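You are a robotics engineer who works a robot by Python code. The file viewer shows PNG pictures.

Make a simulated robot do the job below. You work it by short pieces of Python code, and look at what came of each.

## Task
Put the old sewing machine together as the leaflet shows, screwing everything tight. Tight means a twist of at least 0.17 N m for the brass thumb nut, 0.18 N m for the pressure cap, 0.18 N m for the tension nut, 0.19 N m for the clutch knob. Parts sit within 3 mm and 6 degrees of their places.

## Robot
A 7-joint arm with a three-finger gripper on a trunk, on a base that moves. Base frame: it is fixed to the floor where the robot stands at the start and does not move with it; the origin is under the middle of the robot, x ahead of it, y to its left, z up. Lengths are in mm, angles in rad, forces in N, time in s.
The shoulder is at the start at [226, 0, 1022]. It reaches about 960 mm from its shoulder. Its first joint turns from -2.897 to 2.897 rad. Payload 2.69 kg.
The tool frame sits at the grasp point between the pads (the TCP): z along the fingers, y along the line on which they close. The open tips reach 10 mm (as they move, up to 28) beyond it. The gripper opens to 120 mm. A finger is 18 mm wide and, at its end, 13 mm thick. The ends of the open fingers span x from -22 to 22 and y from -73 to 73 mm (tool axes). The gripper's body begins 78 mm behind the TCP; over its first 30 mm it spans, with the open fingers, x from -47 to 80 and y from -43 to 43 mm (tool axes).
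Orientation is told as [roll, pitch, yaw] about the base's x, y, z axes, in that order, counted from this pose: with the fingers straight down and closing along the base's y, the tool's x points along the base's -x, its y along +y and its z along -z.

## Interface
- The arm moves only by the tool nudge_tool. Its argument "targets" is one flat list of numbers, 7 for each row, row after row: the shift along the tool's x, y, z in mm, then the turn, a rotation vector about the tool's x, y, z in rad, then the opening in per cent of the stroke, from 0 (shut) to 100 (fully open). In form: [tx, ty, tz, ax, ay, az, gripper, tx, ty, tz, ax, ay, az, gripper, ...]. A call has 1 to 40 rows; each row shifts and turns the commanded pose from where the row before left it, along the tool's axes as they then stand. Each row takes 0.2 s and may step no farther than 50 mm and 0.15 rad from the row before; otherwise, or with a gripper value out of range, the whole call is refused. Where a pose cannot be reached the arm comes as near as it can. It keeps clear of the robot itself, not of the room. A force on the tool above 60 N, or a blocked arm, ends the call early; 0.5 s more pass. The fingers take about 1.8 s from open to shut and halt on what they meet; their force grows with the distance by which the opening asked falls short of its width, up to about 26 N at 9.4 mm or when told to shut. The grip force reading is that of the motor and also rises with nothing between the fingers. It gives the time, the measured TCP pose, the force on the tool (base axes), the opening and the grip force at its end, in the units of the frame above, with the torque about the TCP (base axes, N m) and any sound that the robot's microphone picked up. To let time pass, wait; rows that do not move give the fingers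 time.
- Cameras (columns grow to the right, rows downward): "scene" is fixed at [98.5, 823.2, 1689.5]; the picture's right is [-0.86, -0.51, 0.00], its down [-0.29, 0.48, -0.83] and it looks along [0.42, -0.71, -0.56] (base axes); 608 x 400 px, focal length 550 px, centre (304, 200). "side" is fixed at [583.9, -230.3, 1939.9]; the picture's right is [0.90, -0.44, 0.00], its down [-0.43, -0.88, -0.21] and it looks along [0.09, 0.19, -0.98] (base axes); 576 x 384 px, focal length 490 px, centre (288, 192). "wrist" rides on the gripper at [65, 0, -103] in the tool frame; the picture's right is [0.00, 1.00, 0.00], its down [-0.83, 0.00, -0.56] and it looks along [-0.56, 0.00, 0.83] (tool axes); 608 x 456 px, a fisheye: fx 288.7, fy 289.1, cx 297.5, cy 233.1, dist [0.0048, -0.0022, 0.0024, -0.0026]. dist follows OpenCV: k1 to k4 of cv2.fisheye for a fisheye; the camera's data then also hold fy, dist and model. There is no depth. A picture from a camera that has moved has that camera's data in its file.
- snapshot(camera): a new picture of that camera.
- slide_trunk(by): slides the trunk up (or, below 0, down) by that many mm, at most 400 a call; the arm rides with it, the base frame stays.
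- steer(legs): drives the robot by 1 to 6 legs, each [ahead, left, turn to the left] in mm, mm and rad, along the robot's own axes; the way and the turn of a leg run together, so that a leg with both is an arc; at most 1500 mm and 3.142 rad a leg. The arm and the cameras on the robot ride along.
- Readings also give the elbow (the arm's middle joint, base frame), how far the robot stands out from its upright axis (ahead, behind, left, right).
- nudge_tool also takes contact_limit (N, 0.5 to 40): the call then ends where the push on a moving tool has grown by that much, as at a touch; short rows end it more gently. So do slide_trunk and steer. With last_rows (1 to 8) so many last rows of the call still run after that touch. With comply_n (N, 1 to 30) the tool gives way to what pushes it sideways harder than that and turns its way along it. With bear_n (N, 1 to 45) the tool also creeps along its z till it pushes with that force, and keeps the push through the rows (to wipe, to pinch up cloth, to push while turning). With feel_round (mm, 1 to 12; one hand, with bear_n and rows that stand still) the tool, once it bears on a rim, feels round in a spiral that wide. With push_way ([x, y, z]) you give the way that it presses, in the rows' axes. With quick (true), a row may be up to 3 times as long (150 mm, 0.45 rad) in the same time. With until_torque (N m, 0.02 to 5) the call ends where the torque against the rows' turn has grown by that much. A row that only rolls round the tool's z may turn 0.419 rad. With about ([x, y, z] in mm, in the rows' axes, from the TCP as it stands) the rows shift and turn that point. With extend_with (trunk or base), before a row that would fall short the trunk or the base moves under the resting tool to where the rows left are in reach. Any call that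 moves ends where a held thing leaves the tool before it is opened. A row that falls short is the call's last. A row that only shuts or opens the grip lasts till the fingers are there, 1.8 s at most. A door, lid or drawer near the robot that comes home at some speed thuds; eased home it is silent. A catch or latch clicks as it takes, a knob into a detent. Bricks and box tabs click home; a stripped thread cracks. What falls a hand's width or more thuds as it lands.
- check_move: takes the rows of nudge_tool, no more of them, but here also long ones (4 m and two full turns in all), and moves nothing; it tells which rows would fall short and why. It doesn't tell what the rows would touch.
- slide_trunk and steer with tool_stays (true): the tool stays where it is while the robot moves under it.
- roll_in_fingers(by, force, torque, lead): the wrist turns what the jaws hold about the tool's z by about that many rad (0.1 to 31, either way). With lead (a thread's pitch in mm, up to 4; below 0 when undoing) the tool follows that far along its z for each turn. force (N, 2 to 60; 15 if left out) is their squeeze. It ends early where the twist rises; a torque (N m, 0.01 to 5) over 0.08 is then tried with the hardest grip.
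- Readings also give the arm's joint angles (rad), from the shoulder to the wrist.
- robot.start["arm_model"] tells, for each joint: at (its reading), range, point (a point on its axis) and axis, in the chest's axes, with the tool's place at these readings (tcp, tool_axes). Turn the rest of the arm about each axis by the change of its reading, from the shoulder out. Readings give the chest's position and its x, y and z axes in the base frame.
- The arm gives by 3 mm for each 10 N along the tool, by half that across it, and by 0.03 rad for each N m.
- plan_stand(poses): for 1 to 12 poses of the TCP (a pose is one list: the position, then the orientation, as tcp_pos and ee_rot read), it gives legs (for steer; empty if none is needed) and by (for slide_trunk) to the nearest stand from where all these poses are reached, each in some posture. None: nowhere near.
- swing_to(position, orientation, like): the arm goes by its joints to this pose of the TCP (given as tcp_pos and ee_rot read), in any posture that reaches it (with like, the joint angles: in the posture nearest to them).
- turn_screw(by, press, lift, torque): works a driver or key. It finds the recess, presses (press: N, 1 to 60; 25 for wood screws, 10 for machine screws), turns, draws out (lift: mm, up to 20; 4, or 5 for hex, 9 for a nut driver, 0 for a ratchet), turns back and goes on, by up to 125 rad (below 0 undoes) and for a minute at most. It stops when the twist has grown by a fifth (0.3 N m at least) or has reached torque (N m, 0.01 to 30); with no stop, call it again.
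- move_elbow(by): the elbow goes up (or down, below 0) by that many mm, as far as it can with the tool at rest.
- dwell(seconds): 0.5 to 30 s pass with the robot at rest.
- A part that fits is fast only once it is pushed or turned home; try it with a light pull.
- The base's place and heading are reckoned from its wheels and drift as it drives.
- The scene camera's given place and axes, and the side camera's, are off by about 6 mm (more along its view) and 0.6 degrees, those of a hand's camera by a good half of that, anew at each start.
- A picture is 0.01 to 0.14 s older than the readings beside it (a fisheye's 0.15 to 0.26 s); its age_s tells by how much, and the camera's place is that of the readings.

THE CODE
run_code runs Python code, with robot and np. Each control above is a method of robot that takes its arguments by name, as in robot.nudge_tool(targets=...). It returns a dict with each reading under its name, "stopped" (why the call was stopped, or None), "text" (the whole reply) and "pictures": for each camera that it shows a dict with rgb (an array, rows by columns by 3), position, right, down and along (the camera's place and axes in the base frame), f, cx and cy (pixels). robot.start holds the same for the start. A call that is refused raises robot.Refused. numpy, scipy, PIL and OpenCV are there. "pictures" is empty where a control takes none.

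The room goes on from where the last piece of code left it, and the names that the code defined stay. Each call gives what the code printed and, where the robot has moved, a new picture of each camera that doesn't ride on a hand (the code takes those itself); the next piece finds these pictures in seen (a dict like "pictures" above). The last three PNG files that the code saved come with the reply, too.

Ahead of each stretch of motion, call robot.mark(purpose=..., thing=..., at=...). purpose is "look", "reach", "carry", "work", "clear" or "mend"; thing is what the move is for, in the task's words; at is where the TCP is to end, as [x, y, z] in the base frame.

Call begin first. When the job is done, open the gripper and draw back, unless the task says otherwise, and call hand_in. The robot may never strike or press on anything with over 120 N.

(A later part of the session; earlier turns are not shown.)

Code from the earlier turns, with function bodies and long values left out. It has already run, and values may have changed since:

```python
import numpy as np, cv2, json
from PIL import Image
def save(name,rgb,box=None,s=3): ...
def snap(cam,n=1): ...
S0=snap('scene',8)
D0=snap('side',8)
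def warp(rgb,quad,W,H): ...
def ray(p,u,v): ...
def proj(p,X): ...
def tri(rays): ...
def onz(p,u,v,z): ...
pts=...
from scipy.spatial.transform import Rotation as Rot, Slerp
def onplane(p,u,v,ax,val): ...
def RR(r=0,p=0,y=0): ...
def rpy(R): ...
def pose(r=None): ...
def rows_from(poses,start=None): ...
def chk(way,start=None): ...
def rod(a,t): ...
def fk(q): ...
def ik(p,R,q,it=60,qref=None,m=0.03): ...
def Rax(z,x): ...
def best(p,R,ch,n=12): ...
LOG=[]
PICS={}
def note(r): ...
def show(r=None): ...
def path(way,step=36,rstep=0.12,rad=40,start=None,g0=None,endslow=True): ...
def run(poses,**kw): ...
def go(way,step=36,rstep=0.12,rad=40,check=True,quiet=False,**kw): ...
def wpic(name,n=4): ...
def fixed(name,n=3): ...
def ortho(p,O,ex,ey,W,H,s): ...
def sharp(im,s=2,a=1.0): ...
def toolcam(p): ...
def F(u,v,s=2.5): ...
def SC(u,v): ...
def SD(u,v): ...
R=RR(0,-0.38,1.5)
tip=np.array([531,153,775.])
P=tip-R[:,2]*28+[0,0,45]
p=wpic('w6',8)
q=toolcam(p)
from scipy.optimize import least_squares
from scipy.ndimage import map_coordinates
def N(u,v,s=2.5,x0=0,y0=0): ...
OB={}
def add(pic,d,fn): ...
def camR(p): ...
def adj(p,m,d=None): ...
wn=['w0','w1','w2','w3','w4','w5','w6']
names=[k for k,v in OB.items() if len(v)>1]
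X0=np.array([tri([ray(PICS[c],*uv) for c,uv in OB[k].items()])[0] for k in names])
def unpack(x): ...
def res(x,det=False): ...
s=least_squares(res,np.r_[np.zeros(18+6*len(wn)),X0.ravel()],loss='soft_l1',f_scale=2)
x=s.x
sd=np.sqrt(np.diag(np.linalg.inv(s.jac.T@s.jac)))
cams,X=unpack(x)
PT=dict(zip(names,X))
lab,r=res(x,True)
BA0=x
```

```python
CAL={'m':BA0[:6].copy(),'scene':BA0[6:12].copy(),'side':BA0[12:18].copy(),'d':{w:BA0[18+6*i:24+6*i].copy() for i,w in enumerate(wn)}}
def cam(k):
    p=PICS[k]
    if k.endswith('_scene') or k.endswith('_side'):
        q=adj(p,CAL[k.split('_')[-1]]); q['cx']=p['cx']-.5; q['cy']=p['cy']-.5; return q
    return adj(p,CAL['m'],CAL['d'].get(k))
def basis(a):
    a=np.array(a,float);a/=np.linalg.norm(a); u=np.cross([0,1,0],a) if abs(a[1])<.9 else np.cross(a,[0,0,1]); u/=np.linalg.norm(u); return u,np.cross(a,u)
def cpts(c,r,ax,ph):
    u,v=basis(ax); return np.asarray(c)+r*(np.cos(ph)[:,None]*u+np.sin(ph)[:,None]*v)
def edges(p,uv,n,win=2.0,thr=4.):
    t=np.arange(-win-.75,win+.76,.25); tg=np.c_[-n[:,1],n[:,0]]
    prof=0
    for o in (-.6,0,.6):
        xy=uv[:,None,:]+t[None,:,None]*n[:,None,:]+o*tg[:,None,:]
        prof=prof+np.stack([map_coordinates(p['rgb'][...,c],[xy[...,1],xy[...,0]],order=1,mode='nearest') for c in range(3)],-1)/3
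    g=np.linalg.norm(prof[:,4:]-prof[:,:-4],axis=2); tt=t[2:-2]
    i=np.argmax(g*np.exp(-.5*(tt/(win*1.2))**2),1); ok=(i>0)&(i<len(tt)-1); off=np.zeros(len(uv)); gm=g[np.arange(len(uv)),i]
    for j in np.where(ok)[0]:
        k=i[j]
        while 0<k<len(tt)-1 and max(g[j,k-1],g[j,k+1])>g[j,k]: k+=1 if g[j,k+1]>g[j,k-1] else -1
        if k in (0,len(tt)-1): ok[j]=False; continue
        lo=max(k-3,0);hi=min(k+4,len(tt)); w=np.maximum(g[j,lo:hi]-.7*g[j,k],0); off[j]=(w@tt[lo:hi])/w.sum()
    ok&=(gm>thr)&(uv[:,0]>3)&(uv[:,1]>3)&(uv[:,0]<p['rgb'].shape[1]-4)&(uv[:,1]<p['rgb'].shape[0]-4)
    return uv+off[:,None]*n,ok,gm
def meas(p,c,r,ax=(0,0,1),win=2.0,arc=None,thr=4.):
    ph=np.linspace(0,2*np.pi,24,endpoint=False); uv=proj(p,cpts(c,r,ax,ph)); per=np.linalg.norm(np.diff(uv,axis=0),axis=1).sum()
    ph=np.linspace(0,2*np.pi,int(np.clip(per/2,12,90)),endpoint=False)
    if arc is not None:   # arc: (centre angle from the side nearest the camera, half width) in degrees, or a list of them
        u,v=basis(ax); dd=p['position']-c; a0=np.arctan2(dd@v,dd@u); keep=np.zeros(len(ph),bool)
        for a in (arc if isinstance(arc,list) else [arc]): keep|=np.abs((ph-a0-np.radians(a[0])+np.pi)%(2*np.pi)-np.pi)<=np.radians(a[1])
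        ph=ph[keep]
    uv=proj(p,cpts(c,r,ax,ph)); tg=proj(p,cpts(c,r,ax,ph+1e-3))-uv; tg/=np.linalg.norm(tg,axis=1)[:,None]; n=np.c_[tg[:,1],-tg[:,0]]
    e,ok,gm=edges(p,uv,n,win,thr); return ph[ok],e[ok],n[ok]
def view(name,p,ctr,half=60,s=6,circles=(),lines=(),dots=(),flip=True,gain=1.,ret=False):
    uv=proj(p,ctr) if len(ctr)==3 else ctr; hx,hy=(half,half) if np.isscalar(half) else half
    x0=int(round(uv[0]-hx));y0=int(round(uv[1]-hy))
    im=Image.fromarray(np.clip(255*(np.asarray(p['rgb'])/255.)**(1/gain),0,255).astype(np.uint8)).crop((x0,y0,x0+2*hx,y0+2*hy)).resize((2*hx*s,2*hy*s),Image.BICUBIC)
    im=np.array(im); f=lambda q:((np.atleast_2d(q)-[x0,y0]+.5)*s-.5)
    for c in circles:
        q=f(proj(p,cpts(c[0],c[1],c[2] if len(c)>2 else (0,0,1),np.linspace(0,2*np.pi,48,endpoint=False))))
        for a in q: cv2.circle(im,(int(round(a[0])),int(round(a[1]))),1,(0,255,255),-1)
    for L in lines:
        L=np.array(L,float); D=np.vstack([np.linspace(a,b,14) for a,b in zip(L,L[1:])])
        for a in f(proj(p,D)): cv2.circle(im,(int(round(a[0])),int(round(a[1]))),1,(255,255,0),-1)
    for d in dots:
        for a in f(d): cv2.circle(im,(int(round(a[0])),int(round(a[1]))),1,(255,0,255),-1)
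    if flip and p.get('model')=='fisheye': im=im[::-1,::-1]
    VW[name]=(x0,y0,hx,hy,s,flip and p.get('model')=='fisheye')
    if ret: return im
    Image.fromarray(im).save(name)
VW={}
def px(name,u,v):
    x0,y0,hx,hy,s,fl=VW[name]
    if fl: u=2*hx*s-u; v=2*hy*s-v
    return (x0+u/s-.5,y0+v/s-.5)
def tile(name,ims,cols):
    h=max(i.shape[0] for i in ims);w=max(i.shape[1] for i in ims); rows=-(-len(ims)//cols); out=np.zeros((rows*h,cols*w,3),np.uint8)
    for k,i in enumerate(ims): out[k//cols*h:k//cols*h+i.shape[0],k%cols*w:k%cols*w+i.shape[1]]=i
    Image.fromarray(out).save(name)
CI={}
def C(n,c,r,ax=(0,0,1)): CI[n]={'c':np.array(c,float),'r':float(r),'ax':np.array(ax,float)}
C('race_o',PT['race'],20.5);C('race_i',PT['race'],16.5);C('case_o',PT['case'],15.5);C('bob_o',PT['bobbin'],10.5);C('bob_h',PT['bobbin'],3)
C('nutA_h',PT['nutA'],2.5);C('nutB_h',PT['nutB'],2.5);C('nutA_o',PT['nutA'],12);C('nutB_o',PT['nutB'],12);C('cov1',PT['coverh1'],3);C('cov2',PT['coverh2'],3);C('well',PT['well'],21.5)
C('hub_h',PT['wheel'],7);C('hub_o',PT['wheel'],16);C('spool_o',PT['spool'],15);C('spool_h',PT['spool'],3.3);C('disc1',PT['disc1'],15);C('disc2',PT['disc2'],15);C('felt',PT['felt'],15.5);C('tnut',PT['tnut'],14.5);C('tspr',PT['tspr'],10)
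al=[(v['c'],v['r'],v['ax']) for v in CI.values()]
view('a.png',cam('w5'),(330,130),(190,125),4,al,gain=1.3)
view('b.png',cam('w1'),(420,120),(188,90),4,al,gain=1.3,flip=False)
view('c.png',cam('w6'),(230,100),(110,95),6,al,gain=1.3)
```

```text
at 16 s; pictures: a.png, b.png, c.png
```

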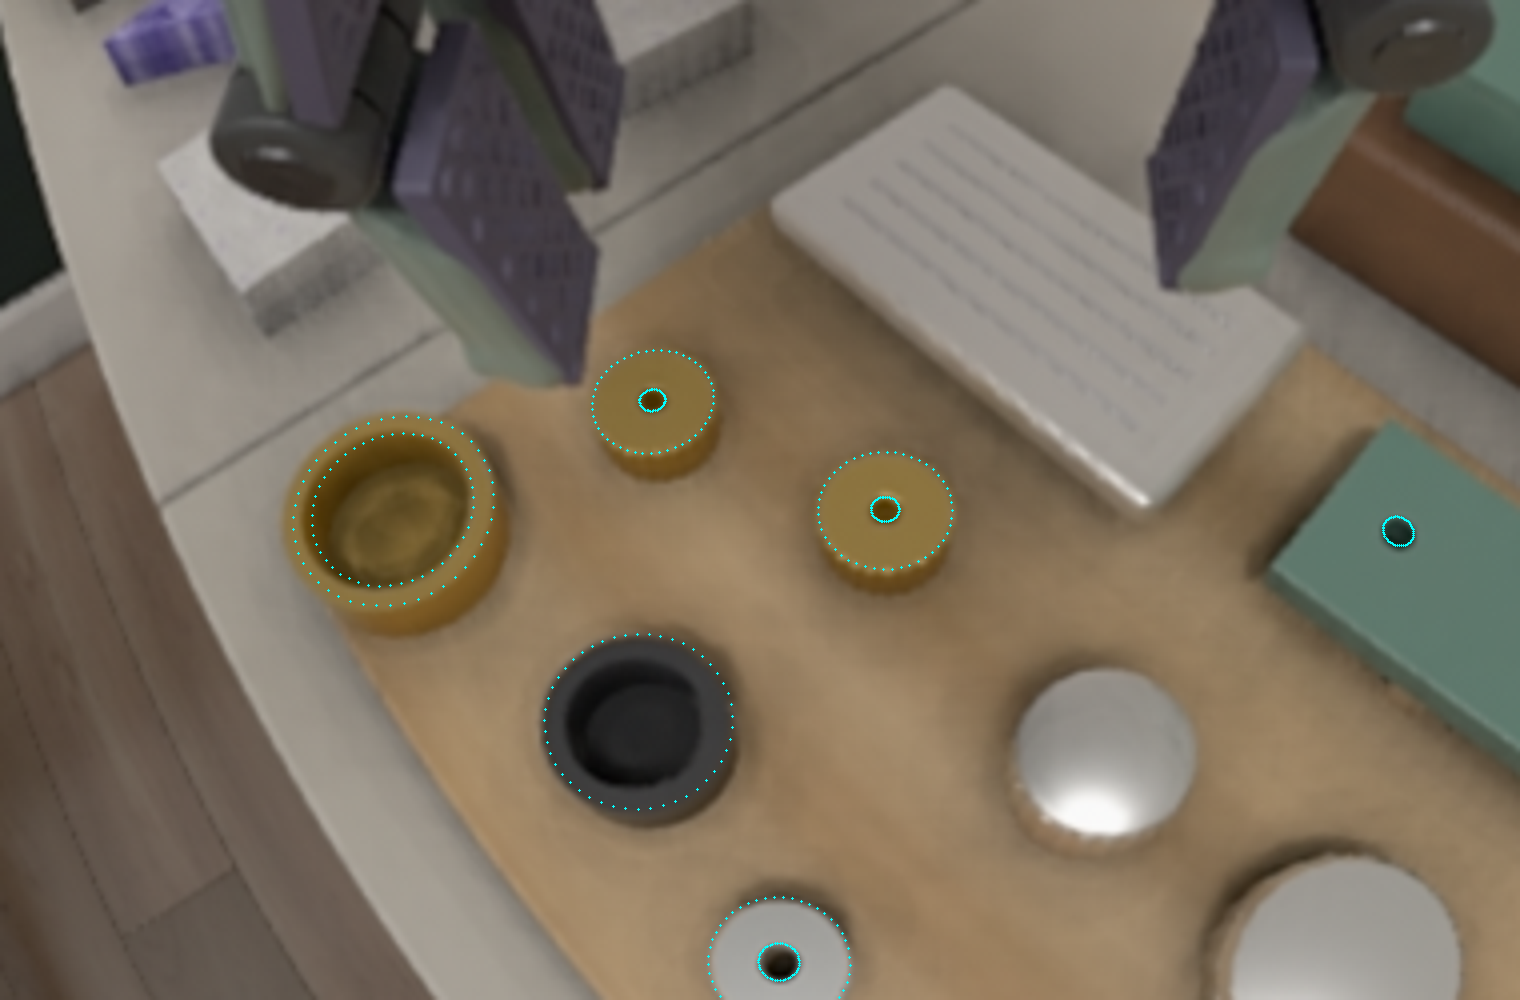

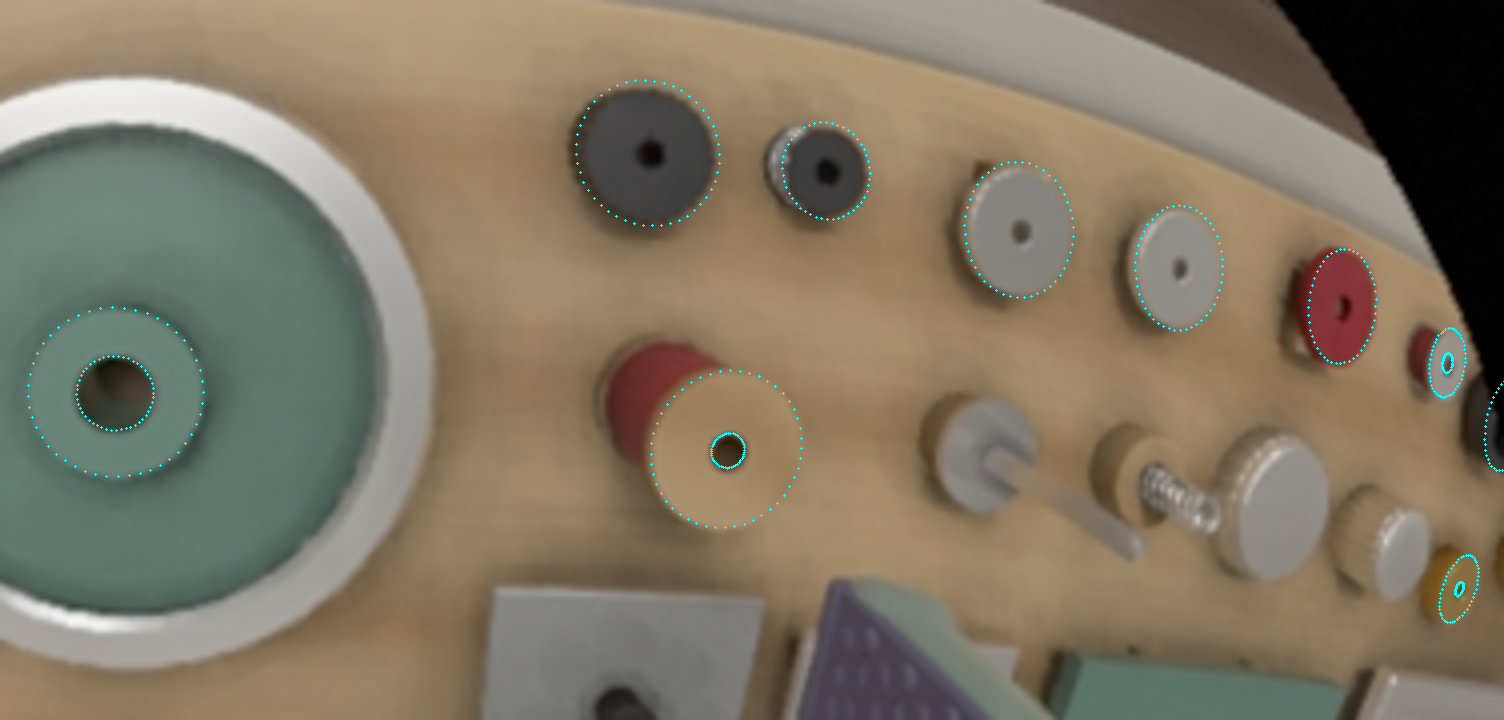

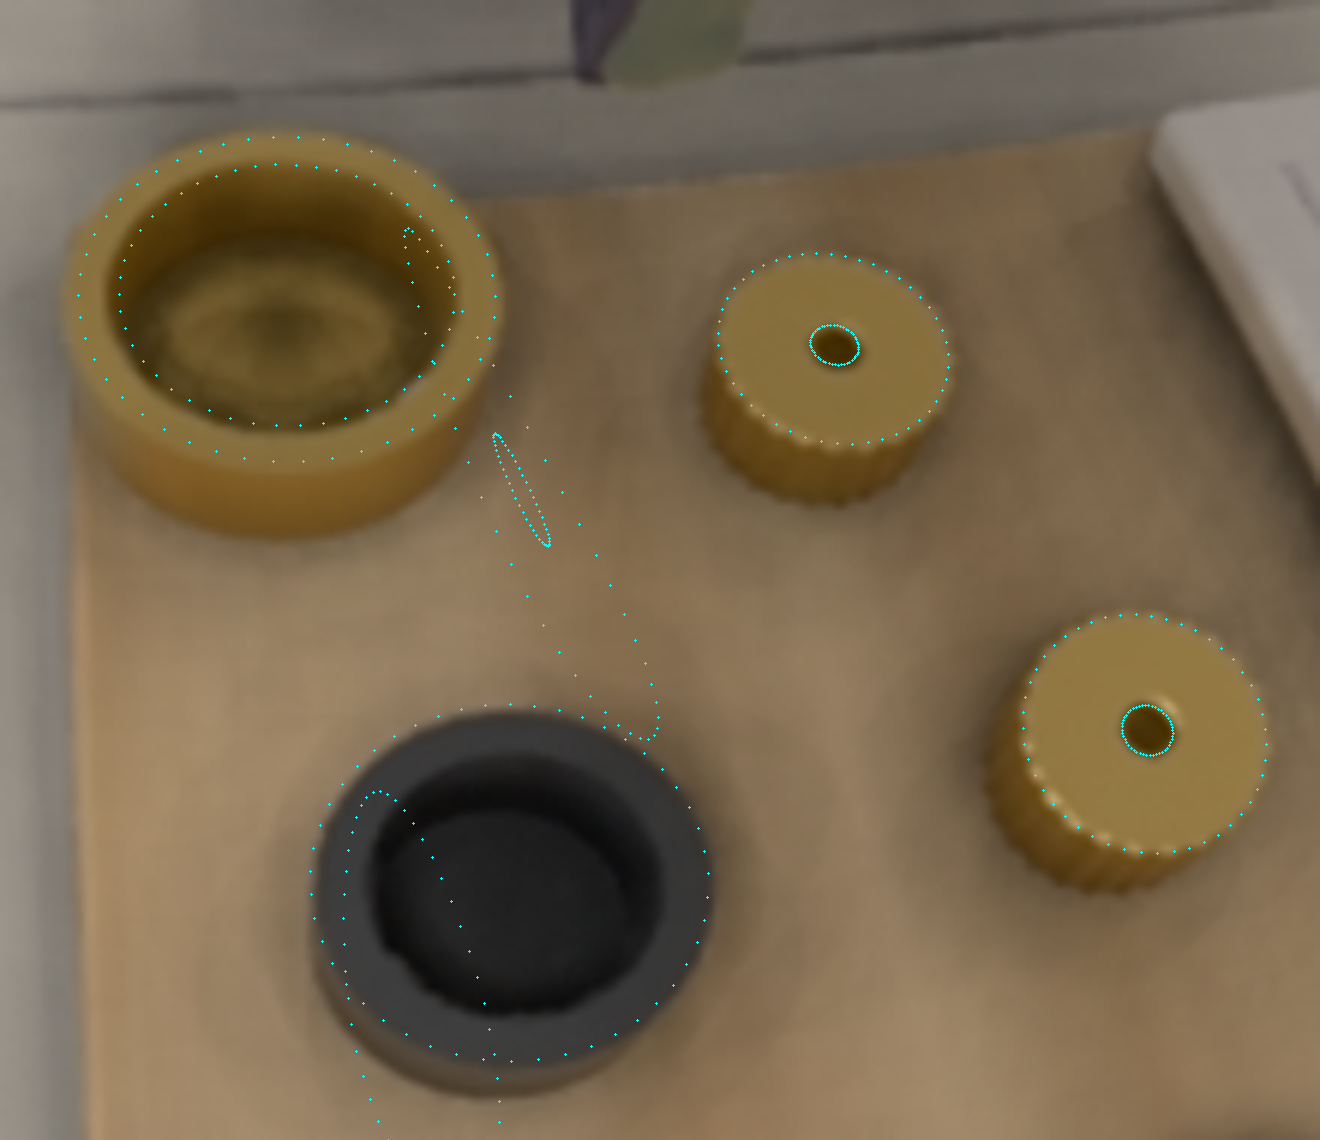

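```python
STAND={}; CAL['b']={0:np.zeros(3)}   # picture -> stand; stand -> (dx,dy,dyaw mrad) from the reckoned frame to the world
def b2w(b):
    return Rot.from_rotvec([0,0,b[2]/1000]).as_matrix(),np.array([b[0],b[1],0.])
PIV=np.array([750.,-100,0])
def camx(k,m,d,b):
    p=PICS[k]
    if k.endswith('_scene') or k.endswith('_side'):
        q=adj(p,m); q['cx']=p['cx']-.5; q['cy']=p['cy']-.5; return q
    q=adj(p,m,d); Rb,tb=b2w(b)
    q['position']=Rb@(q['position']-PIV)+PIV+tb
    for a in ('right','down','along'): q[a]=Rb@q[a]
    return q
def keys_of(k):
    if k.endswith('_scene'): return ['scene']
    if k.endswith('_side'): return ['side']
    return ['m',('d',k),('b',STAND.get(k,0))]
def getp(key):
    if isinstance(key,str): return CAL[key]
    if key[0]=='d': return CAL['d'].setdefault(key[1],np.zeros(6))
    if key[0]=='b': return CAL['b'].setdefault(key[1],np.zeros(3))
    if key[0]=='c': return np.r_[CI[key[1]]['c'],CI[key[1]]['r']]
    return PT[key[1]]
def setp(key,v):
    if isinstance(key,str): CAL[key]=v
    elif key[0] in 'db': CAL[key[0]][key[1]]=v
    elif key[0]=='c': CI[key[1]]['c']=v[:3].copy(); CI[key[1]]['r']=float(v[3])
    else: PT[key[1]]=v
def cam(k):
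    v=[getp(a) for a in keys_of(k)]; return camx(k,*(v+[None,None])[:3])
VIS=[]; EDG={}
def remeasure(win,only=None):
    for k,c,arc in VIS:
        if only and not only(k,c): continue
        v=CI[c]; EDG[(k,c)]=meas(cam(k),v['c'],v['r'],v['ax'],win,arc)
DPRI=np.array([.5,.5,.5,1.3,1.3,1.3])
def solve(it=3,free=None,verbose=False):
    blocks=[(k,('c',c),EDG[(k,c)]) for k,c,_ in VIS if len(EDG.get((k,c),[[]])[0])>4]+[(k,('p',n),uv) for n in PT if n in OB and len(OB[n])>1 for k,uv in OB[n].items()]
    if free: blocks=[b for b in blocks if any(free(a) for a in keys_of(b[0])+[b[1]])]
    keys=[]
    for b in blocks:
        for a in keys_of(b[0])+[b[1]]:
            if a not in keys and a!=('b',0) and (free is None or free(a)): keys.append(a)
    idx={};n=0
    for a in keys: m=len(getp(a)); idx[a]=slice(n,n+m); n+=m
    for _ in range(it):
        H=np.eye(n)*1e-6; g=np.zeros(n); stats=[]; cc={}
        for k,f,o in blocks:
            ck=keys_of(k)
            if k not in cc:
                v=[getp(a) for a in ck]; base=camx(k,*(v+[None,None])[:3]); var={}
                for i,a in enumerate(ck):
                    if a in idx:
                        var[a]=[]
                        for j in range(len(v[i])):
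                            w=[z.copy() for z in v]; w[i][j]+=.01; var[a].append(camx(k,*(w+[None,None])[:3]))
                cc[k]=(base,var)
            base,var=cc[k]; fv=getp(f)
            if f[0]=='c':
                ph,e,nn=o; ax=CI[f[1]]['ax']; fn=lambda q,z:((proj(q,cpts(z[:3],z[3],ax,ph))-e)*nn).sum(1); sg=.22*max(1,np.sqrt(len(ph)/12))
            else: fn=lambda q,z:proj(q,z)-o; sg=.45
            r=fn(base,fv); J=np.zeros((len(r),n))
            for a,qs in var.items(): J[:,idx[a]]=np.array([(fn(q,fv)-r)/.01 for q in qs]).T
            if f in idx: J[:,idx[f]]=np.array([(fn(base,fv+.01*ee)-r)/.01 for ee in np.eye(len(fv))]).T
            w=1/(1+(r/(.45 if f[0]=='c' else .9))**2)/sg**2; nz=np.where(np.abs(J).sum(0)>0)[0]; Jn=J[:,nz]
            H[np.ix_(nz,nz)]+=Jn.T@(Jn*w[:,None]); g[nz]+=Jn.T@(w*r); stats.append((k,f[1],len(r),float(np.median(np.abs(r)))))
        for a in keys:
            pr={'m':[3,3,3,6,6,6],'scene':[7,7,7,10,10,10],'side':[7,7,7,10,10,10]}.get(a) if isinstance(a,str) else (DPRI if a[0]=='d' else [15,15,20] if a[0]=='b' else None)
            if pr is not None:
                w=1/np.array(pr,float)**2; H[idx[a],idx[a]]+=np.diag(w); g[idx[a]]+=w*getp(a)
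        dx=-np.linalg.solve(H,g)
        for a in keys: setp(a,getp(a)+dx[idx[a]])
    sd=np.sqrt(np.diag(np.linalg.inv(H)))
    if verbose: print([(s[0],s[1],s[2],round(s[3],2)) for s in stats if s[3]>.4])
    return {a:sd[idx[a]] for a in keys}
CI['race_o']['r']=21.5;CI['race_i']['r']=17; C('case_i',PT['case'],11.3); CI['tnut']['r']=14
for k,cs in {'w1':'hub_h hub_o spool_o spool_h disc1 disc2 felt tspr bob_o cov1 cov2','w4':'well cov1 cov2','w5':'race_o race_i case_i bob_h bob_o nutA_h nutB_h nutA_o nutB_o cov1 cov2 well','w6':'race_o race_i case_i nutA_h nutB_h nutA_o nutB_o',
  '0_scene':'race_i felt disc1 disc2 bob_o well nutA_o nutB_o','0_side':'race_i felt disc1 disc2 bob_o well hub_h nutA_o nutB_o'}.items():
    for c in cs.split(): VIS.append((k,c,None))
for k in ('w5','w6'): VIS.append((k,'case_o',(180,80)))
VIS.append(('0_side','case_o',None))
for n in ('race','case','well','cap','clutch','cv1','cv2','cv3','cv4'): OB.pop(n,None)
for win in (3,2,1.5):
    remeasure(win); sd=solve(3,verbose=win<2)
print('m',CAL['m'],sd['m']); print(CAL['scene'],CAL['side'])
for k,v in CAL['d'].items(): print(k,v)
for k,v in CI.items(): print(k,v['c'],round(v['r'],2),sd.get(('c',k)))
for k,v in PT.items():
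    if ('p',k) in sd: print(k,v,sd[('p',k)])
```

```text
[('w1', 'bobbin', 2, 0.41), ('0_scene', 'felt', 2, 0.4), ('0_side', 'felt', 2, 0.53), ('0_side', 'disc1', 2, 0.41), ('0_scene', 'nutA', 2, 0.43), ('0_side', 'nutA', 2, 0.65), ('0_side', 'nutB', 2, 0.64), ('w1', 'nutB', 2, 0.68), ('0_side', 'spool', 2, 0.54), ('w4', 'slideknob', 2, 0.93), ('0_side', 'coverh1', 2, 0.61), ('0_scene', 'boardc2', 2, 0.62), ('0_side', 'boardc2', 2, 0.57), ('w0', 'boardc2', 2, 0.56), ('0_scene', 'bedc', 2, 0.41), ('0_scene', 'tdisc', 2, 0.41), ('0_scene', 'goldr', 2, 0.57), ('0_scene', 'recfr', 2, 0.63), ('w5', 'recfr', 2, 0.77), ('0_side', 'boardc3', 2, 0.49), ('w0', 'boardc3', 2, 0.58), ('0_scene', 'leafBL', 2, 1.08)]
m [-1.13 -1.56  1.58 -3.26  6.33 -2.72] [0.52 1.2  1.03 1.46 1.34 1.35]
[ 2.36  0.08  3.01  8.66 -3.5   7.44] [-7.49  2.52 -2.46  3.15  4.61  0.07]
w0 [-0.2   0.18 -0.09  0.39  0.45  0.23]
w1 [-0.47 -0.55 -0.27 -1.27  1.23  1.19]
w2 [ 0.36  0.12 -0.09 -0.03 -0.33 -0.05]
w3 [-0.3   0.12 -0.19 -0.09  0.67  0.45]
w4 [-0.1   0.35  1.18  0.38 -1.74  0.38]
w5 [ 1.02  0.39 -0.77 -0.26 -1.12  3.77]
w6 [-0.26 -0.59  0.24  0.02  2.39 -5.05]
race_o [533.13 152.78 777.38] 21.66 [0.58 0.94 1.93 0.14]
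race_i [532.96 152.2  778.19] 17.09 [0.58 0.65 1.69 0.05]
case_o [546.42  89.58 777.53] 16.0 [0.54 0.63 1.87 0.13]
bob_o [537.91  44.73 775.77] 10.28 [0.51 0.53 1.71 0.05]
bob_h [537.93  44.03 782.85] 2.8 [  3.37 120.01 992.65  15.41]
nutA_h [588.   141.11 774.63] 2.52 [0.65 0.73 1.81 0.04]
nutB_h [604.79  93.15 775.42] 2.59 [0.64 0.6  1.76 0.03]
nutA_o [587.74 140.61 775.26] 12.31 [0.61 0.63 1.71 0.05]
nutB_o [604.65  93.08 775.59] 12.27 [0.6  0.58 1.71 0.04]
cov1 [662.54  20.17 781.73] 3.18 [0.61 0.56 1.7  0.03]
cov2 [662.85 -69.89 781.53] 3.09 [0.57 0.56 1.69 0.04]
well [778.99  10.21 815.85] 22.12 [0.77 0.65 1.71 0.07]
hub_h [ 591.34 -317.56  794.68] 7.19 [0.67 0.71 2.49 0.07]
hub_o [ 588.61 -316.1   806.27] 14.87 [222.6  121.12 964.5   74.03]
spool_o [ 600.61 -197.29  783.14] 16.79 [232.55 387.58 889.33  68.87]
spool_h [ 595.32 -206.12  803.57] 3.53 [233.28 388.73 891.18  16.04]
disc1 [541.54 -82.54 777.41] 14.21 [0.49 0.51 1.69 0.07]
disc2 [ 543.84 -131.87  777.3 ] 14.2 [0.5  0.51 1.69 0.07]
felt [535.74 -16.81 777.15] 16.13 [0.5  0.53 1.7  0.09]
tnut [ 542.86 -217.61  777.33] 14 None
tspr [ 540.75 -178.82  772.9 ] 9.38 [ 12.46 445.08 894.64  36.95]
case_i [546.03  88.89 780.61] 11.32 [0.54 0.64 1.88 0.07]
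bobbin [537.79  44.95 775.29] [0.56 0.6  1.84]
felt [535.13 -16.59 777.16] [0.66 0.95 1.87]
disc1 [541.23 -82.33 777.44] [0.62 0.87 1.88]
disc2 [ 543.52 -131.85  777.19] [0.61 0.81 1.92]
nutA [587.71 140.95 775.31] [0.72 0.84 1.9 ]
nutB [604.82  93.21 775.39] [0.69 0.65 1.83]
pspring [594.77 -77.3  798.13] [0.98 1.06 2.29]
spool [ 594.61 -206.93  804.89] [0.66 0.72 1.9 ]
wheel [ 591.79 -318.05  791.56] [0.73 0.75 2.04]
slideknob [ 663.43 -210.57  787.64] [0.69 0.71 1.82]
coverh1 [662.64  20.28 781.76] [0.71 0.59 1.8 ]
coverh2 [663.03 -70.09 781.22] [0.64 0.62 1.75]
pbush [ 820.82    6.43 1029.37] [1.24 1.07 1.92]
stud1 [ 820.21  -71.2  1023.87] [1.21 1.09 1.97]
stud2 [ 820.8  -161.48 1023.32] [1.2  1.14 2.05]
spoolhole [ 821.37 -223.84 1016.82] [1.2  1.18 2.12]
boardc1 [701.29 172.9  759.35] [1.23 1.13 2.36]
boardc2 [ 512.66 -384.84  764.26] [0.79 0.82 1.99]
bedc [739.08  69.28 819.58] [1.12 0.71 1.84]
bedc2 [ 740.06 -280.94  816.07] [1.13 1.27 2.59]
tstud [760.64 -60.59 971.02] [1.14 1.06 2.02]
tdisc [792.19 -61.6  970.93] [1.22 1.12 2.06]
goldl [790.79  30.07 902.64] [1.58 0.7  1.66]
goldr [792.63 -19.58 902.36] [1.76 0.81 1.68]
bedbl [901.7   69.24 820.57] [1.76 0.86 1.89]
tnut [ 542.85 -218.3   775.39] [0.64 0.69 1.91]
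tspr [ 540.42 -180.08  775.3 ] [0.63 0.8  2.02]
nhole [ 660.23 -136.67  776.57] [0.79 1.11 2.03]
recfr [748.59 -21.19 821.04] [1.9  0.87 2.19]
boardc3 [ 700.69 -385.65  764.99] [1.15 1.04 2.25]
recbl [843.48  41.07 823.18] [41.8   2.33 19.39]
recbr [845.45 -19.79 823.49] [14.63  2.52  6.9 ]
leafBL [967.16 111.78 985.61] [1.13 0.98 1.75]
leafBR [ 968.21 -311.35  983.61] [1.34 1.29 2.31]
leafTL [1115.39  111.91 1245.55] [1.74 1.06 1.52]
leafTR [1116.48 -309.47 1245.68] [3.   3.51 1.72]
at 16 s; pictures: none, as the robot has not moved
```

```python
print(robot.check_move(targets=[0,0,1,0,0,0,44]).keys())
r=note(robot.dwell(seconds=0.5)); show(r); print(r['robot x, y, heading'],r['chest axes'])
p=snap('wrist',1); print(p['position'],PICS['w6']['position'],p['right']*1000,PICS['w6']['right']*1000)
p['tcp']=pose(); q=toolcam(p); print(q['position'],q['right']*1000,q['along']*1000)
for L in LOG: 
    P,Q,_,_=fk(np.array(L['joint angles'])); R=RR(*L['ee_rot'])
    print(np.array(L['tcp_pos'])-P-[125.5,-0.4,1022.7],np.array(L['chest position'])-[125.5,-0.4,1022.7],Rot.from_matrix(R@Q.T).as_rotvec()*1000,L['robot x, y, heading'])
for k in wn:
    p=PICS[k]; P,Q,_,_=fk(np.array(p['q'])); p2=dict(p); p2['tcp']=(P+[125.5,-0.4,1022.7],Q); q=toolcam(p2); print(k,q['position'],q['right']*1000,q['along']*1000)
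```

```text
dict_keys(['stopped', 'text', 'every row is in reach', 'pictures'])
t 16.6 tcp [530.4, 142.0, 844.5] rot [0.001, -0.375, 1.498] F [0.1, -0.4, -0.1] T [0.0, -0.01, 0.01] w 53.8 gf 0.1 stop None
   q [-1.44, 1.798, 1.508, 2.464, 1.597, 1.737, 0.628] elb [308.4, 341.3, 1109.9] chest [125.9, -0.4, 1023.1]
    ['mean force: [0.05, 0.19, -0.04]']
[-1.8, -1.4, -0.002] [[1.0, 0.0, 0.0], [0.0, 1.0, 0.0], [0.0, 0.0, 1.0]]
[522.5  46.4 915.9] [522.4  46.5 915.8] [-997.7   68.2   -1.9] [-997.8   67.    -2.7]
[  63.1     1.03 -101.57] [   4.93 1000.02    1.1 ] [-553.71    1.83  832.57]
[0.66 0.9  1.  ] [-0.1  0.4  0.7] [ 2.69 -1.83  2.67] [-1.8, -1.4, -0.002]
[1.62 0.33 0.55] [-0.4  0.1  0. ] [ 0.72 -1.29 -1.91] [-1.8, -1.4, -0.002]
[0.1  1.02 0.43] [-0.4  0.   0. ] [ 0.15 -0.48  1.75] [-1.8, -1.4, -0.002]
[ 1.64  0.37 -1.39] [ 0.7  0.  -1.9] [ 0.29 -0.56  1.71] [-1.8, -1.4, -0.002]
[ 1.08  0.77 -1.19] [ 0.7  0.  -1.7] [ 0.77 -0.57 -0.37] [-1.8, -1.4, -0.002]
[1.35 0.7  0.47] [0.4 0.  0.4] [-0.77 -1.    1.81] [-1.8, -1.4, -0.002]
[0.95 0.22 0.43] [0.4 0.  0.4] [ 1.51  0.78 -0.47] [-1.8, -1.4, -0.002]
w0 [  64.57    1.31 -103.14] [   4.53 1000.      0.91] [-555.75    1.66  831.33]
w1 [  64.33    0.82 -103.92] [  5.27 999.99  -0.08] [-556.85    2.9   830.53]
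w2 [  64.55    0.4  -104.22] [   3.51 1000.01    0.65] [-557.19    1.4   830.44]
w3 [  64.5     0.92 -102.11] [   4.88 1000.01   -0.77] [-556.79    3.44  830.63]
w4 [  65.36    1.16 -101.89] [  7.59 999.99   0.3 ] [-555.58    3.98  831.37]
w5 [  64.68    2.2  -101.49] [   5.16 1000.02    0.1 ] [-557.91    2.83  829.92]
w6 [  62.32   -0.38 -101.63] [   6.54 1000.03    0.46] [-554.85    3.34  831.86]
at 17 s; pictures: scene, side
```

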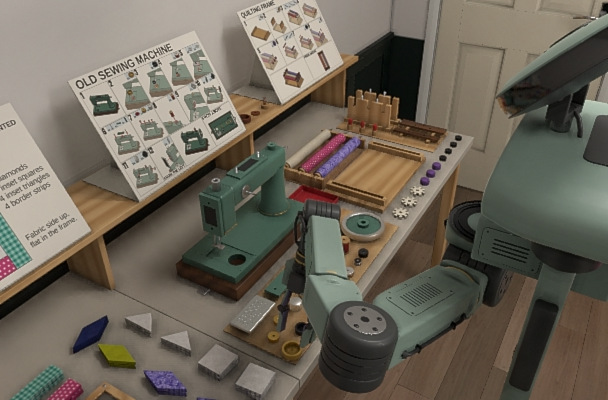

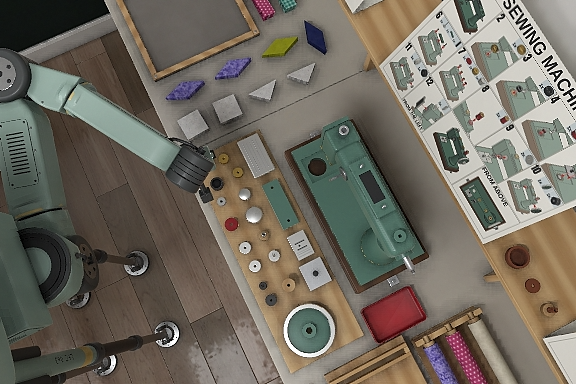

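```python
MP=np.array([65.0,0.4,-103.0]); MR=camR({'right':np.array([.0047,1,.0008]),'down':np.array([-.8313,.0043,-.5558]),'along':np.array([-.5558,.002,.8313])})
for i,k in enumerate(wn):
    p=PICS[k]
    if 'given' not in p: p['given']=(p['position'].copy(),camR(p))
    p['chest']=np.array(([robot.start]+LOG)[i]['chest position'])
def src(p,mode):
    if mode=='given': return p['given']
    if mode=='tcp': P,R=p['tcp']
    if mode in('fk','fk0'):
        P,R,_,_=fk(np.array(p['q'])); P=P+(p['chest'] if mode=='fk' else [125.5,-.4,1022.4])+[.8,.55,.35]
    return P+R@MP,R@MR
def setpose(p,pos,R): p.update(position=pos,right=R[:,0],down=R[:,1],along=R[:,2])
import copy
keep=copy.deepcopy((CAL,CI,PT))
for mode in ('given','tcp','fk','fk0'):
    CAL,CI,PT=copy.deepcopy(keep)
    for k in wn: setpose(PICS[k],*src(PICS[k],mode))
    sd=solve(5)
    D=np.array([CAL['d'][k] for k in wn])
    print(mode,'chi',((D/DPRI)**2).sum(),'m',CAL['m'],'well',CI['well']['c'],CI['well']['r'],'race',CI['race_i']['c']); print(D[[1,4,5,6]])
```

```text
given chi 52.07385998662568 m [-1.12 -1.56  1.58 -3.26  6.33 -2.72] well [778.99  10.22 815.85] 22.11496507049387 race [532.96 152.2  778.19]
[[-0.47 -0.55 -0.27 -1.27  1.23  1.18]
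 [-0.1   0.35  1.18  0.37 -1.74  0.38]
 [ 1.02  0.4  -0.77 -0.26 -1.12  3.77]
 [-0.26 -0.59  0.24  0.02  2.39 -5.04]]
tcp chi 50.598161757060666 m [-1.82  0.62  0.67 -4.56  6.66 -3.54] well [780.16   9.22 818.92] 22.058919513702627 race [534.77 150.71 781.35]
[[ 0.05 -0.47 -0.29 -1.39  0.68 -0.53]
 [-0.15  0.45  1.5  -0.31 -1.36  1.25]
 [ 0.03  0.21 -0.48  0.54 -0.71  4.45]
 [ 0.24 -0.25 -0.26 -0.29  2.32 -5.37]]
fk chi 41.9209640998901 m [-1.99 -0.14  1.02 -5.43  8.44 -3.49] well [780.01   9.16 817.93] 22.043618658551004 race [534.61 150.6  780.7 ]
[[ 0.03 -0.61 -0.24 -1.29  0.55  0.15]
 [-0.05  0.16  1.41 -0.75 -1.02  1.27]
 [-0.31  0.33 -0.41  1.03 -0.52  3.34]
 [ 0.41 -0.21 -0.4  -0.6   1.8  -4.82]]
fk0 chi 39.21756291465169 m [-2.1  -0.51  1.25 -4.96  8.81 -3.33] well [779.6    9.13 817.91] 22.048874859922552 race [534.09 150.59 780.6 ]
[[-0.06 -0.43  0.53 -0.15  0.22  0.77]
 [ 0.18  0.13  0.59 -0.55 -0.38  1.41]
 [-0.13  0.5  -1.3   0.57 -0.93  3.15]
 [ 0.24 -0.21  0.59  0.06  1.69 -4.83]]
at 17 s; pictures: none, as the robot has not moved
```

```python
def meanpose(p):
    A=[src(p,m) for m in ('given','tcp','fk0')]; w=[.2,.4,.4]
    return sum(a[0]*x for a,x in zip(A,w)),Rot.from_matrix(np.array([a[1] for a in A])).mean(w).as_matrix()
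for k in wn: setpose(PICS[k],*meanpose(PICS[k]))
sd=solve(5); print(CAL['m'])
def tcam(k):
    q=dict(PICS[k]); setpose(q,MP,MR); return adj(q,CAL['m'])
def pads(w,z):
    L=[]
    for x0,x1,y in ((4,22,w/2),(-22,-4,w/2),(-9,9,-w/2)): L.append([(x0,y,z-40),(x0,y,z),(x1,y,z),(x1,y,z-40)])
    return L
ims=[]
for k,z in (('w4',25),('w6',27.5)):
    q=tcam(k); w=PICS[k]['w']
    ims.append(view('t'+k+'L',q,np.array([5,w/2,z-8]),(40,60),8,lines=pads(w,z),gain=1.8,ret=True))
    ims.append(view('t'+k+'R',q,np.array([5,-w/2,z-8]),(40,60),8,lines=pads(w,z),gain=1.8,ret=True))
tile('a.png',ims[:2],2);tile('b.png',ims[2:],2)
q=tcam('w1')
tile('c.png',[view('tw1L',q,np.array([5,60,0]),(45,60),8,lines=pads(120,10),gain=1.8,ret=True),view('tw1R',q,np.array([5,-60,0]),(45,60),8,lines=pads(120,10),gain=1.8,ret=True)],2)
```

```text
[-1.79 -0.26  1.08 -4.46  7.45 -3.29]
at 17 s; pictures: a.png, b.png, c.png
```

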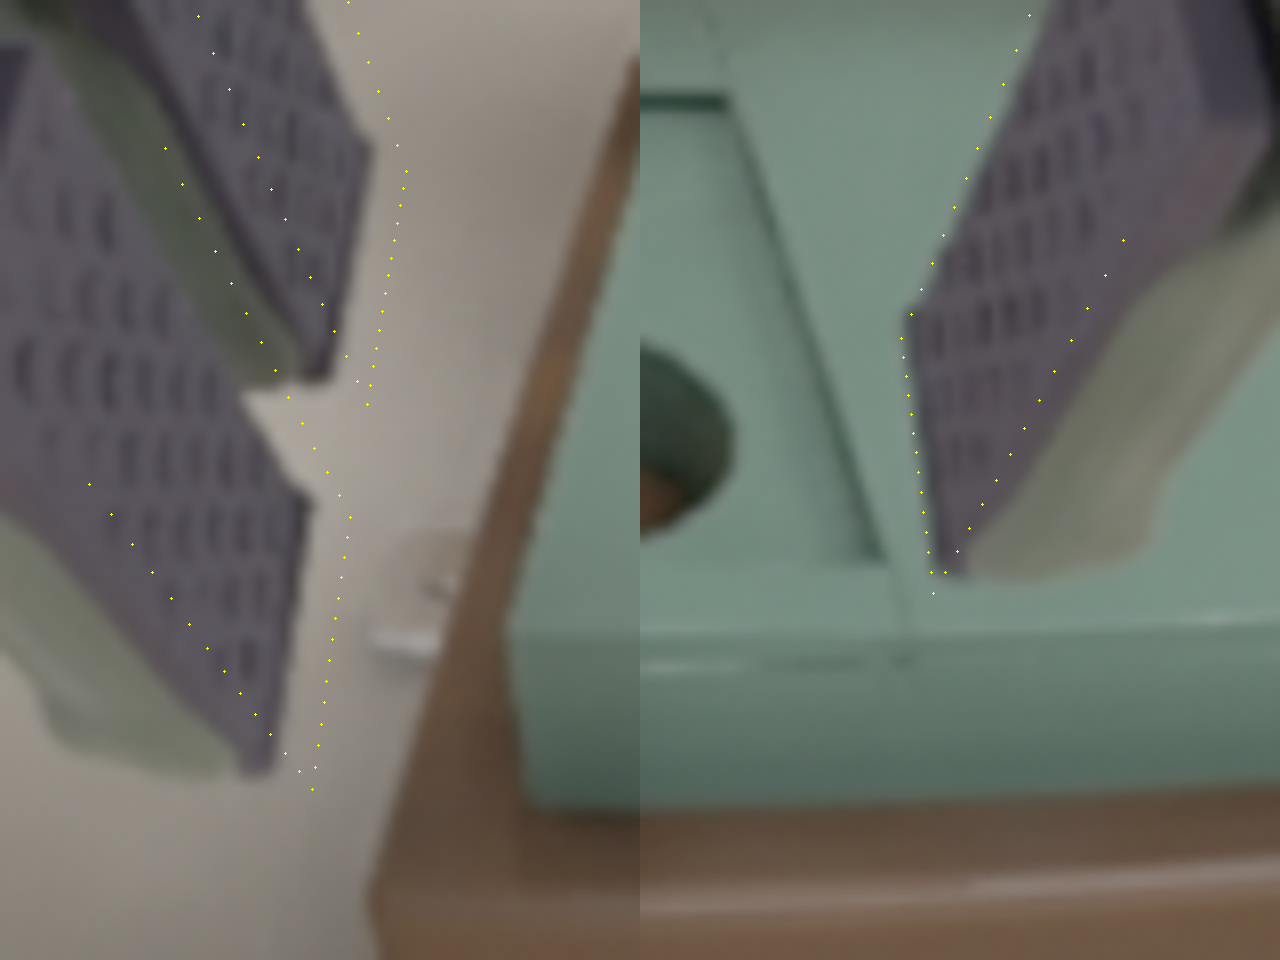

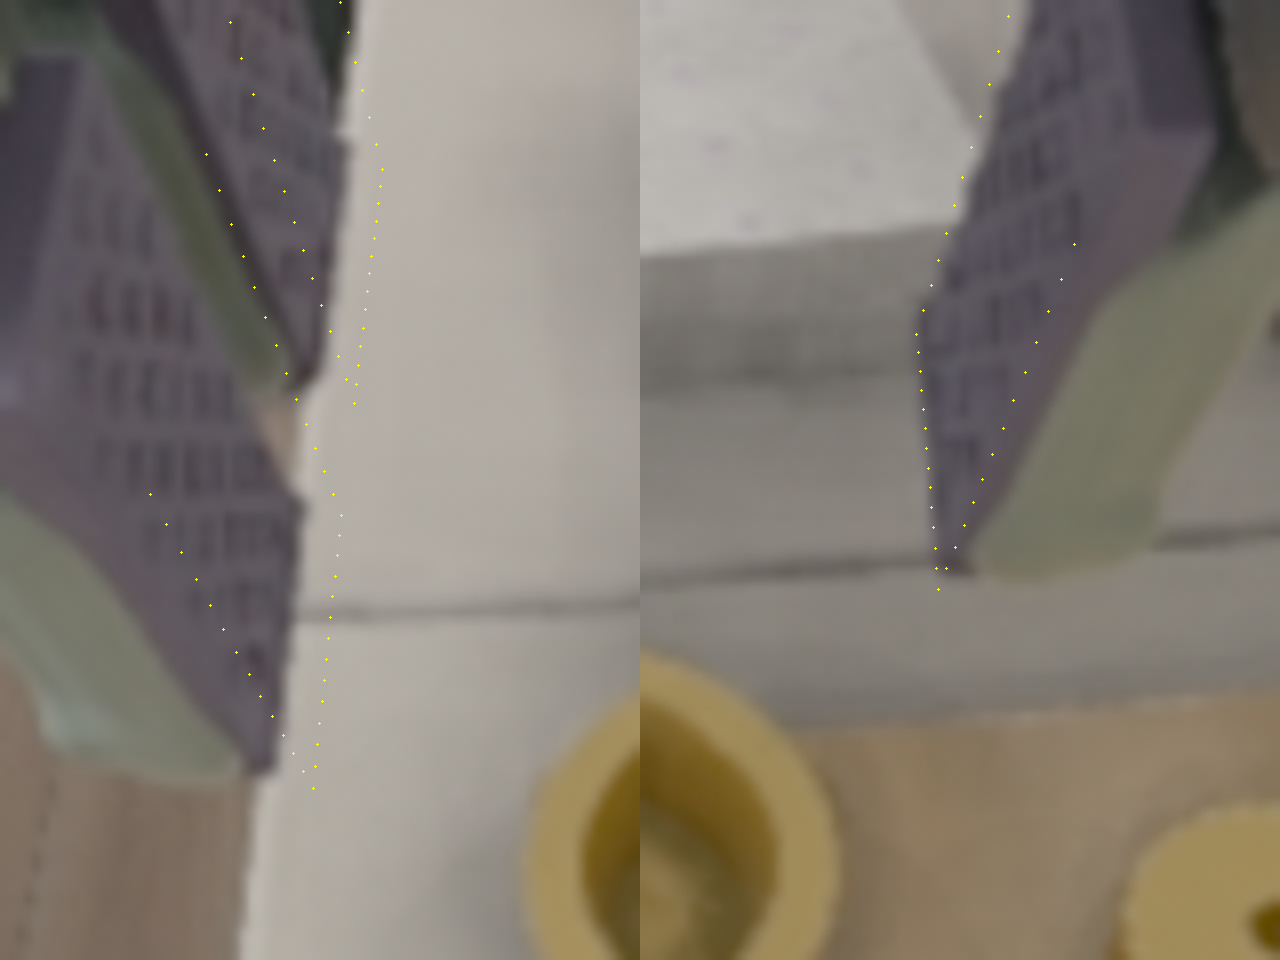

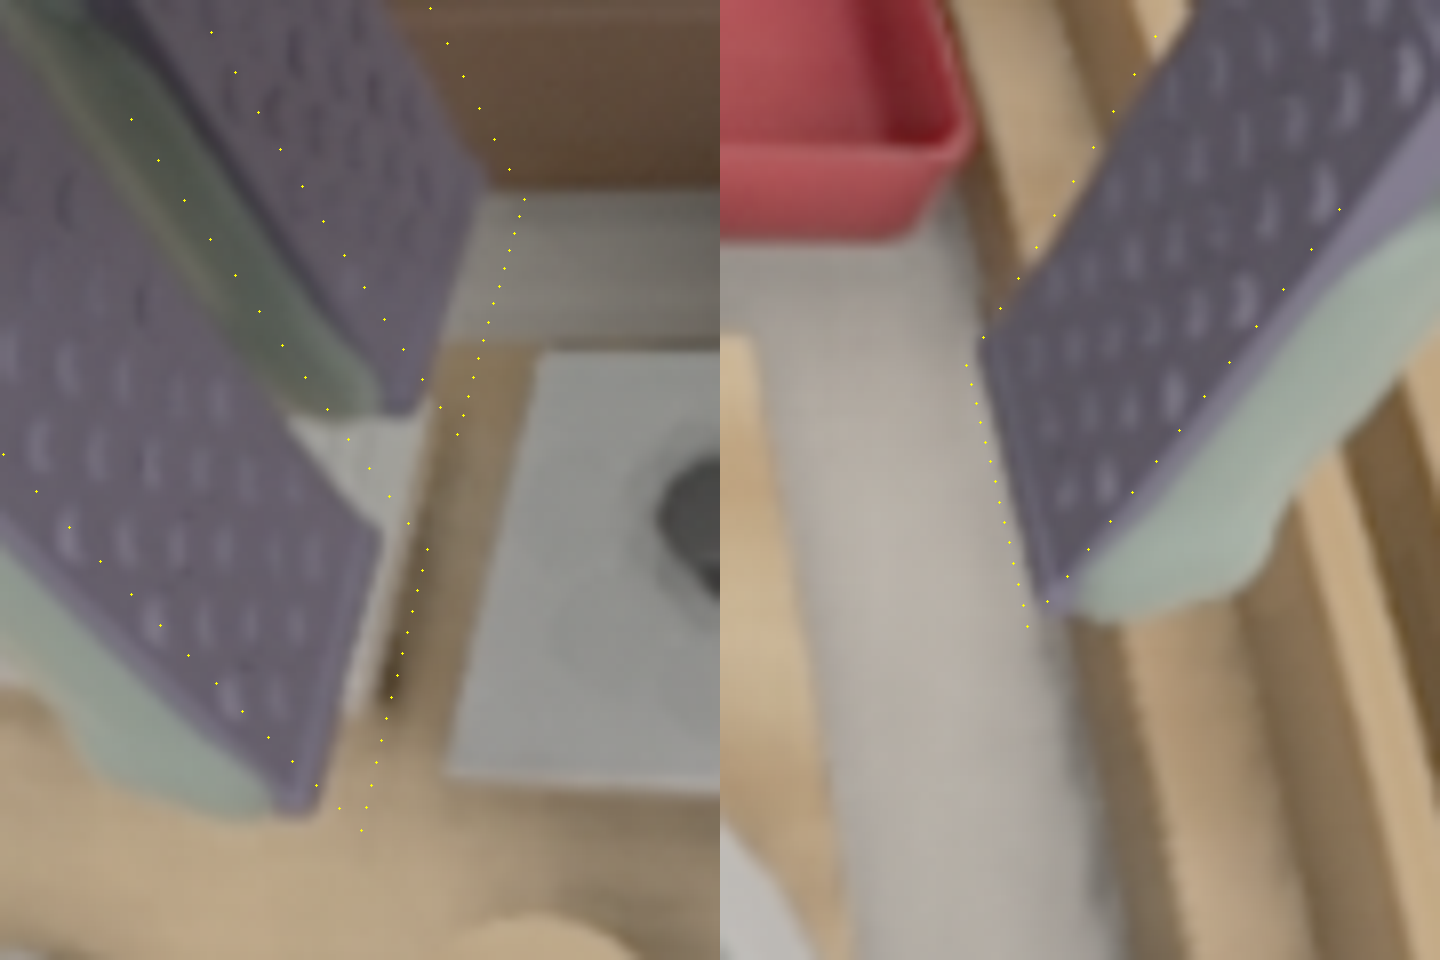

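```python
def fitc(ks,c,r,ax=(0,0,1),free='xyzr',arc=None,wins=(3,2,1.5),thr=4.,ret=False,pri=None):
    """fit a circle in pictures ks (names or camera dicts); free: letters of the parameters that vary"""
    ps=[cam(k) if isinstance(k,str) else k for k in (ks if isinstance(ks,(list,tuple)) else [ks])]
    v=np.r_[c,r].astype(float); I=['xyzr'.index(a) for a in free]
    for win in wins:
        ms=[meas(p,v[:3],v[3],ax,win,arc,thr) for p in ps]
        def f(z):
            w=v.copy(); w[I]=z
            return np.concatenate([((proj(p,cpts(w[:3],w[3],ax,ph))-e)*n).sum(1) for p,(ph,e,n) in zip(ps,ms)])
        s=least_squares(f,v[I],loss='cauchy',f_scale=.35); v[I]=s.x
    out=(v[:3].copy(),float(v[3]))
    print('  circle',v[:3],'r %.2f'%v[3],'n',len(s.fun),'mad %.2f'%np.median(np.abs(s.fun)))
    return out+(np.vstack([m[1] for m in ms]),) if ret else out
for n in ('race_o','race_i','case_o','case_i','nutA_o','nutB_o','well','bob_o'): print(n,CI[n]['c'],CI[n]['r'])
for n,z in (('race_o',765),('case_o',767),('nutA_o',766),('nutB_o',766)):
    for k in ('w5','w6'): print(n,k,end=''); fitc(k,[*CI[n]['c'][:2],z],CI[n]['r'],free='z',arc=(0,50))
for k in ('w4','w5'): print('well floor',end=''); fitc(k,[*CI['well']['c'][:2],801],22,free='z',arc=(180,40),wins=(4,3,2))
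def box(P,R,x,y,z):
    c=lambda i,j,k:P+R@np.array([x[i],y[j],z[k]])
    return [[c(0,0,k),c(0,1,k),c(1,1,k),c(1,0,k),c(0,0,k)] for k in (0,1)]+[[c(i,j,0),c(i,j,1)] for i in (0,1) for j in (0,1)]
ims=[]
for k in ('2_scene','3_scene','4_side','3_side'):
    P,R=PICS[k]['tcp']; ims.append(view('x',cam(k),P-R[:,2]*90,50,7,lines=box(P,R,(-47,35),(-43,43),(-78,-108))+[[P-R[:,2]*235,P+R[:,2]*28]],gain=1.6,ret=True))
tile('a.png',ims,2)
```

```text
race_o [534.3  151.47 779.71] 21.607332401840978
race_i [534.14 150.97 780.42] 17.058702802962905
case_o [547.62  88.54 779.51] 15.993428834770675
case_i [547.23  87.83 782.64] 11.310694532657227
nutA_o [588.82 139.43 777.48] 12.29292741983691
nutB_o [605.72  92.01 777.73] 12.24677049423261
well [779.71   9.39 817.91] 22.066390800811345
bob_o [539.14  43.72 777.86] 10.269966278171175
race_o w5  circle [534.3  151.47 767.42] r 21.61 n 21 mad 0.09
race_o w6  circle [534.3  151.47 766.82] r 21.61 n 25 mad 0.13
case_o w5  circle [547.62  88.54 770.13] r 15.99 n 19 mad 0.09
case_o w6  circle [547.62  88.54 769.65] r 15.99 n 25 mad 0.09
nutA_o w5  circle [588.82 139.43 767.06] r 12.29 n 11 mad 0.08
nutA_o w6  circle [588.82 139.43 766.98] r 12.29 n 15 mad 0.10
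nutB_o w5  circle [605.72  92.01 767.29] r 12.25 n 13 mad 0.17
nutB_o w6  circle [605.72  92.01 767.42] r 12.25 n 16 mad 0.17
well floor  circle [779.71   9.39 801.69] r 22.00 n 13 mad 0.11
well floor  circle [779.71   9.39 801.8 ] r 22.00 n 12 mad 0.15
at 17 s; pictures: a.png
```

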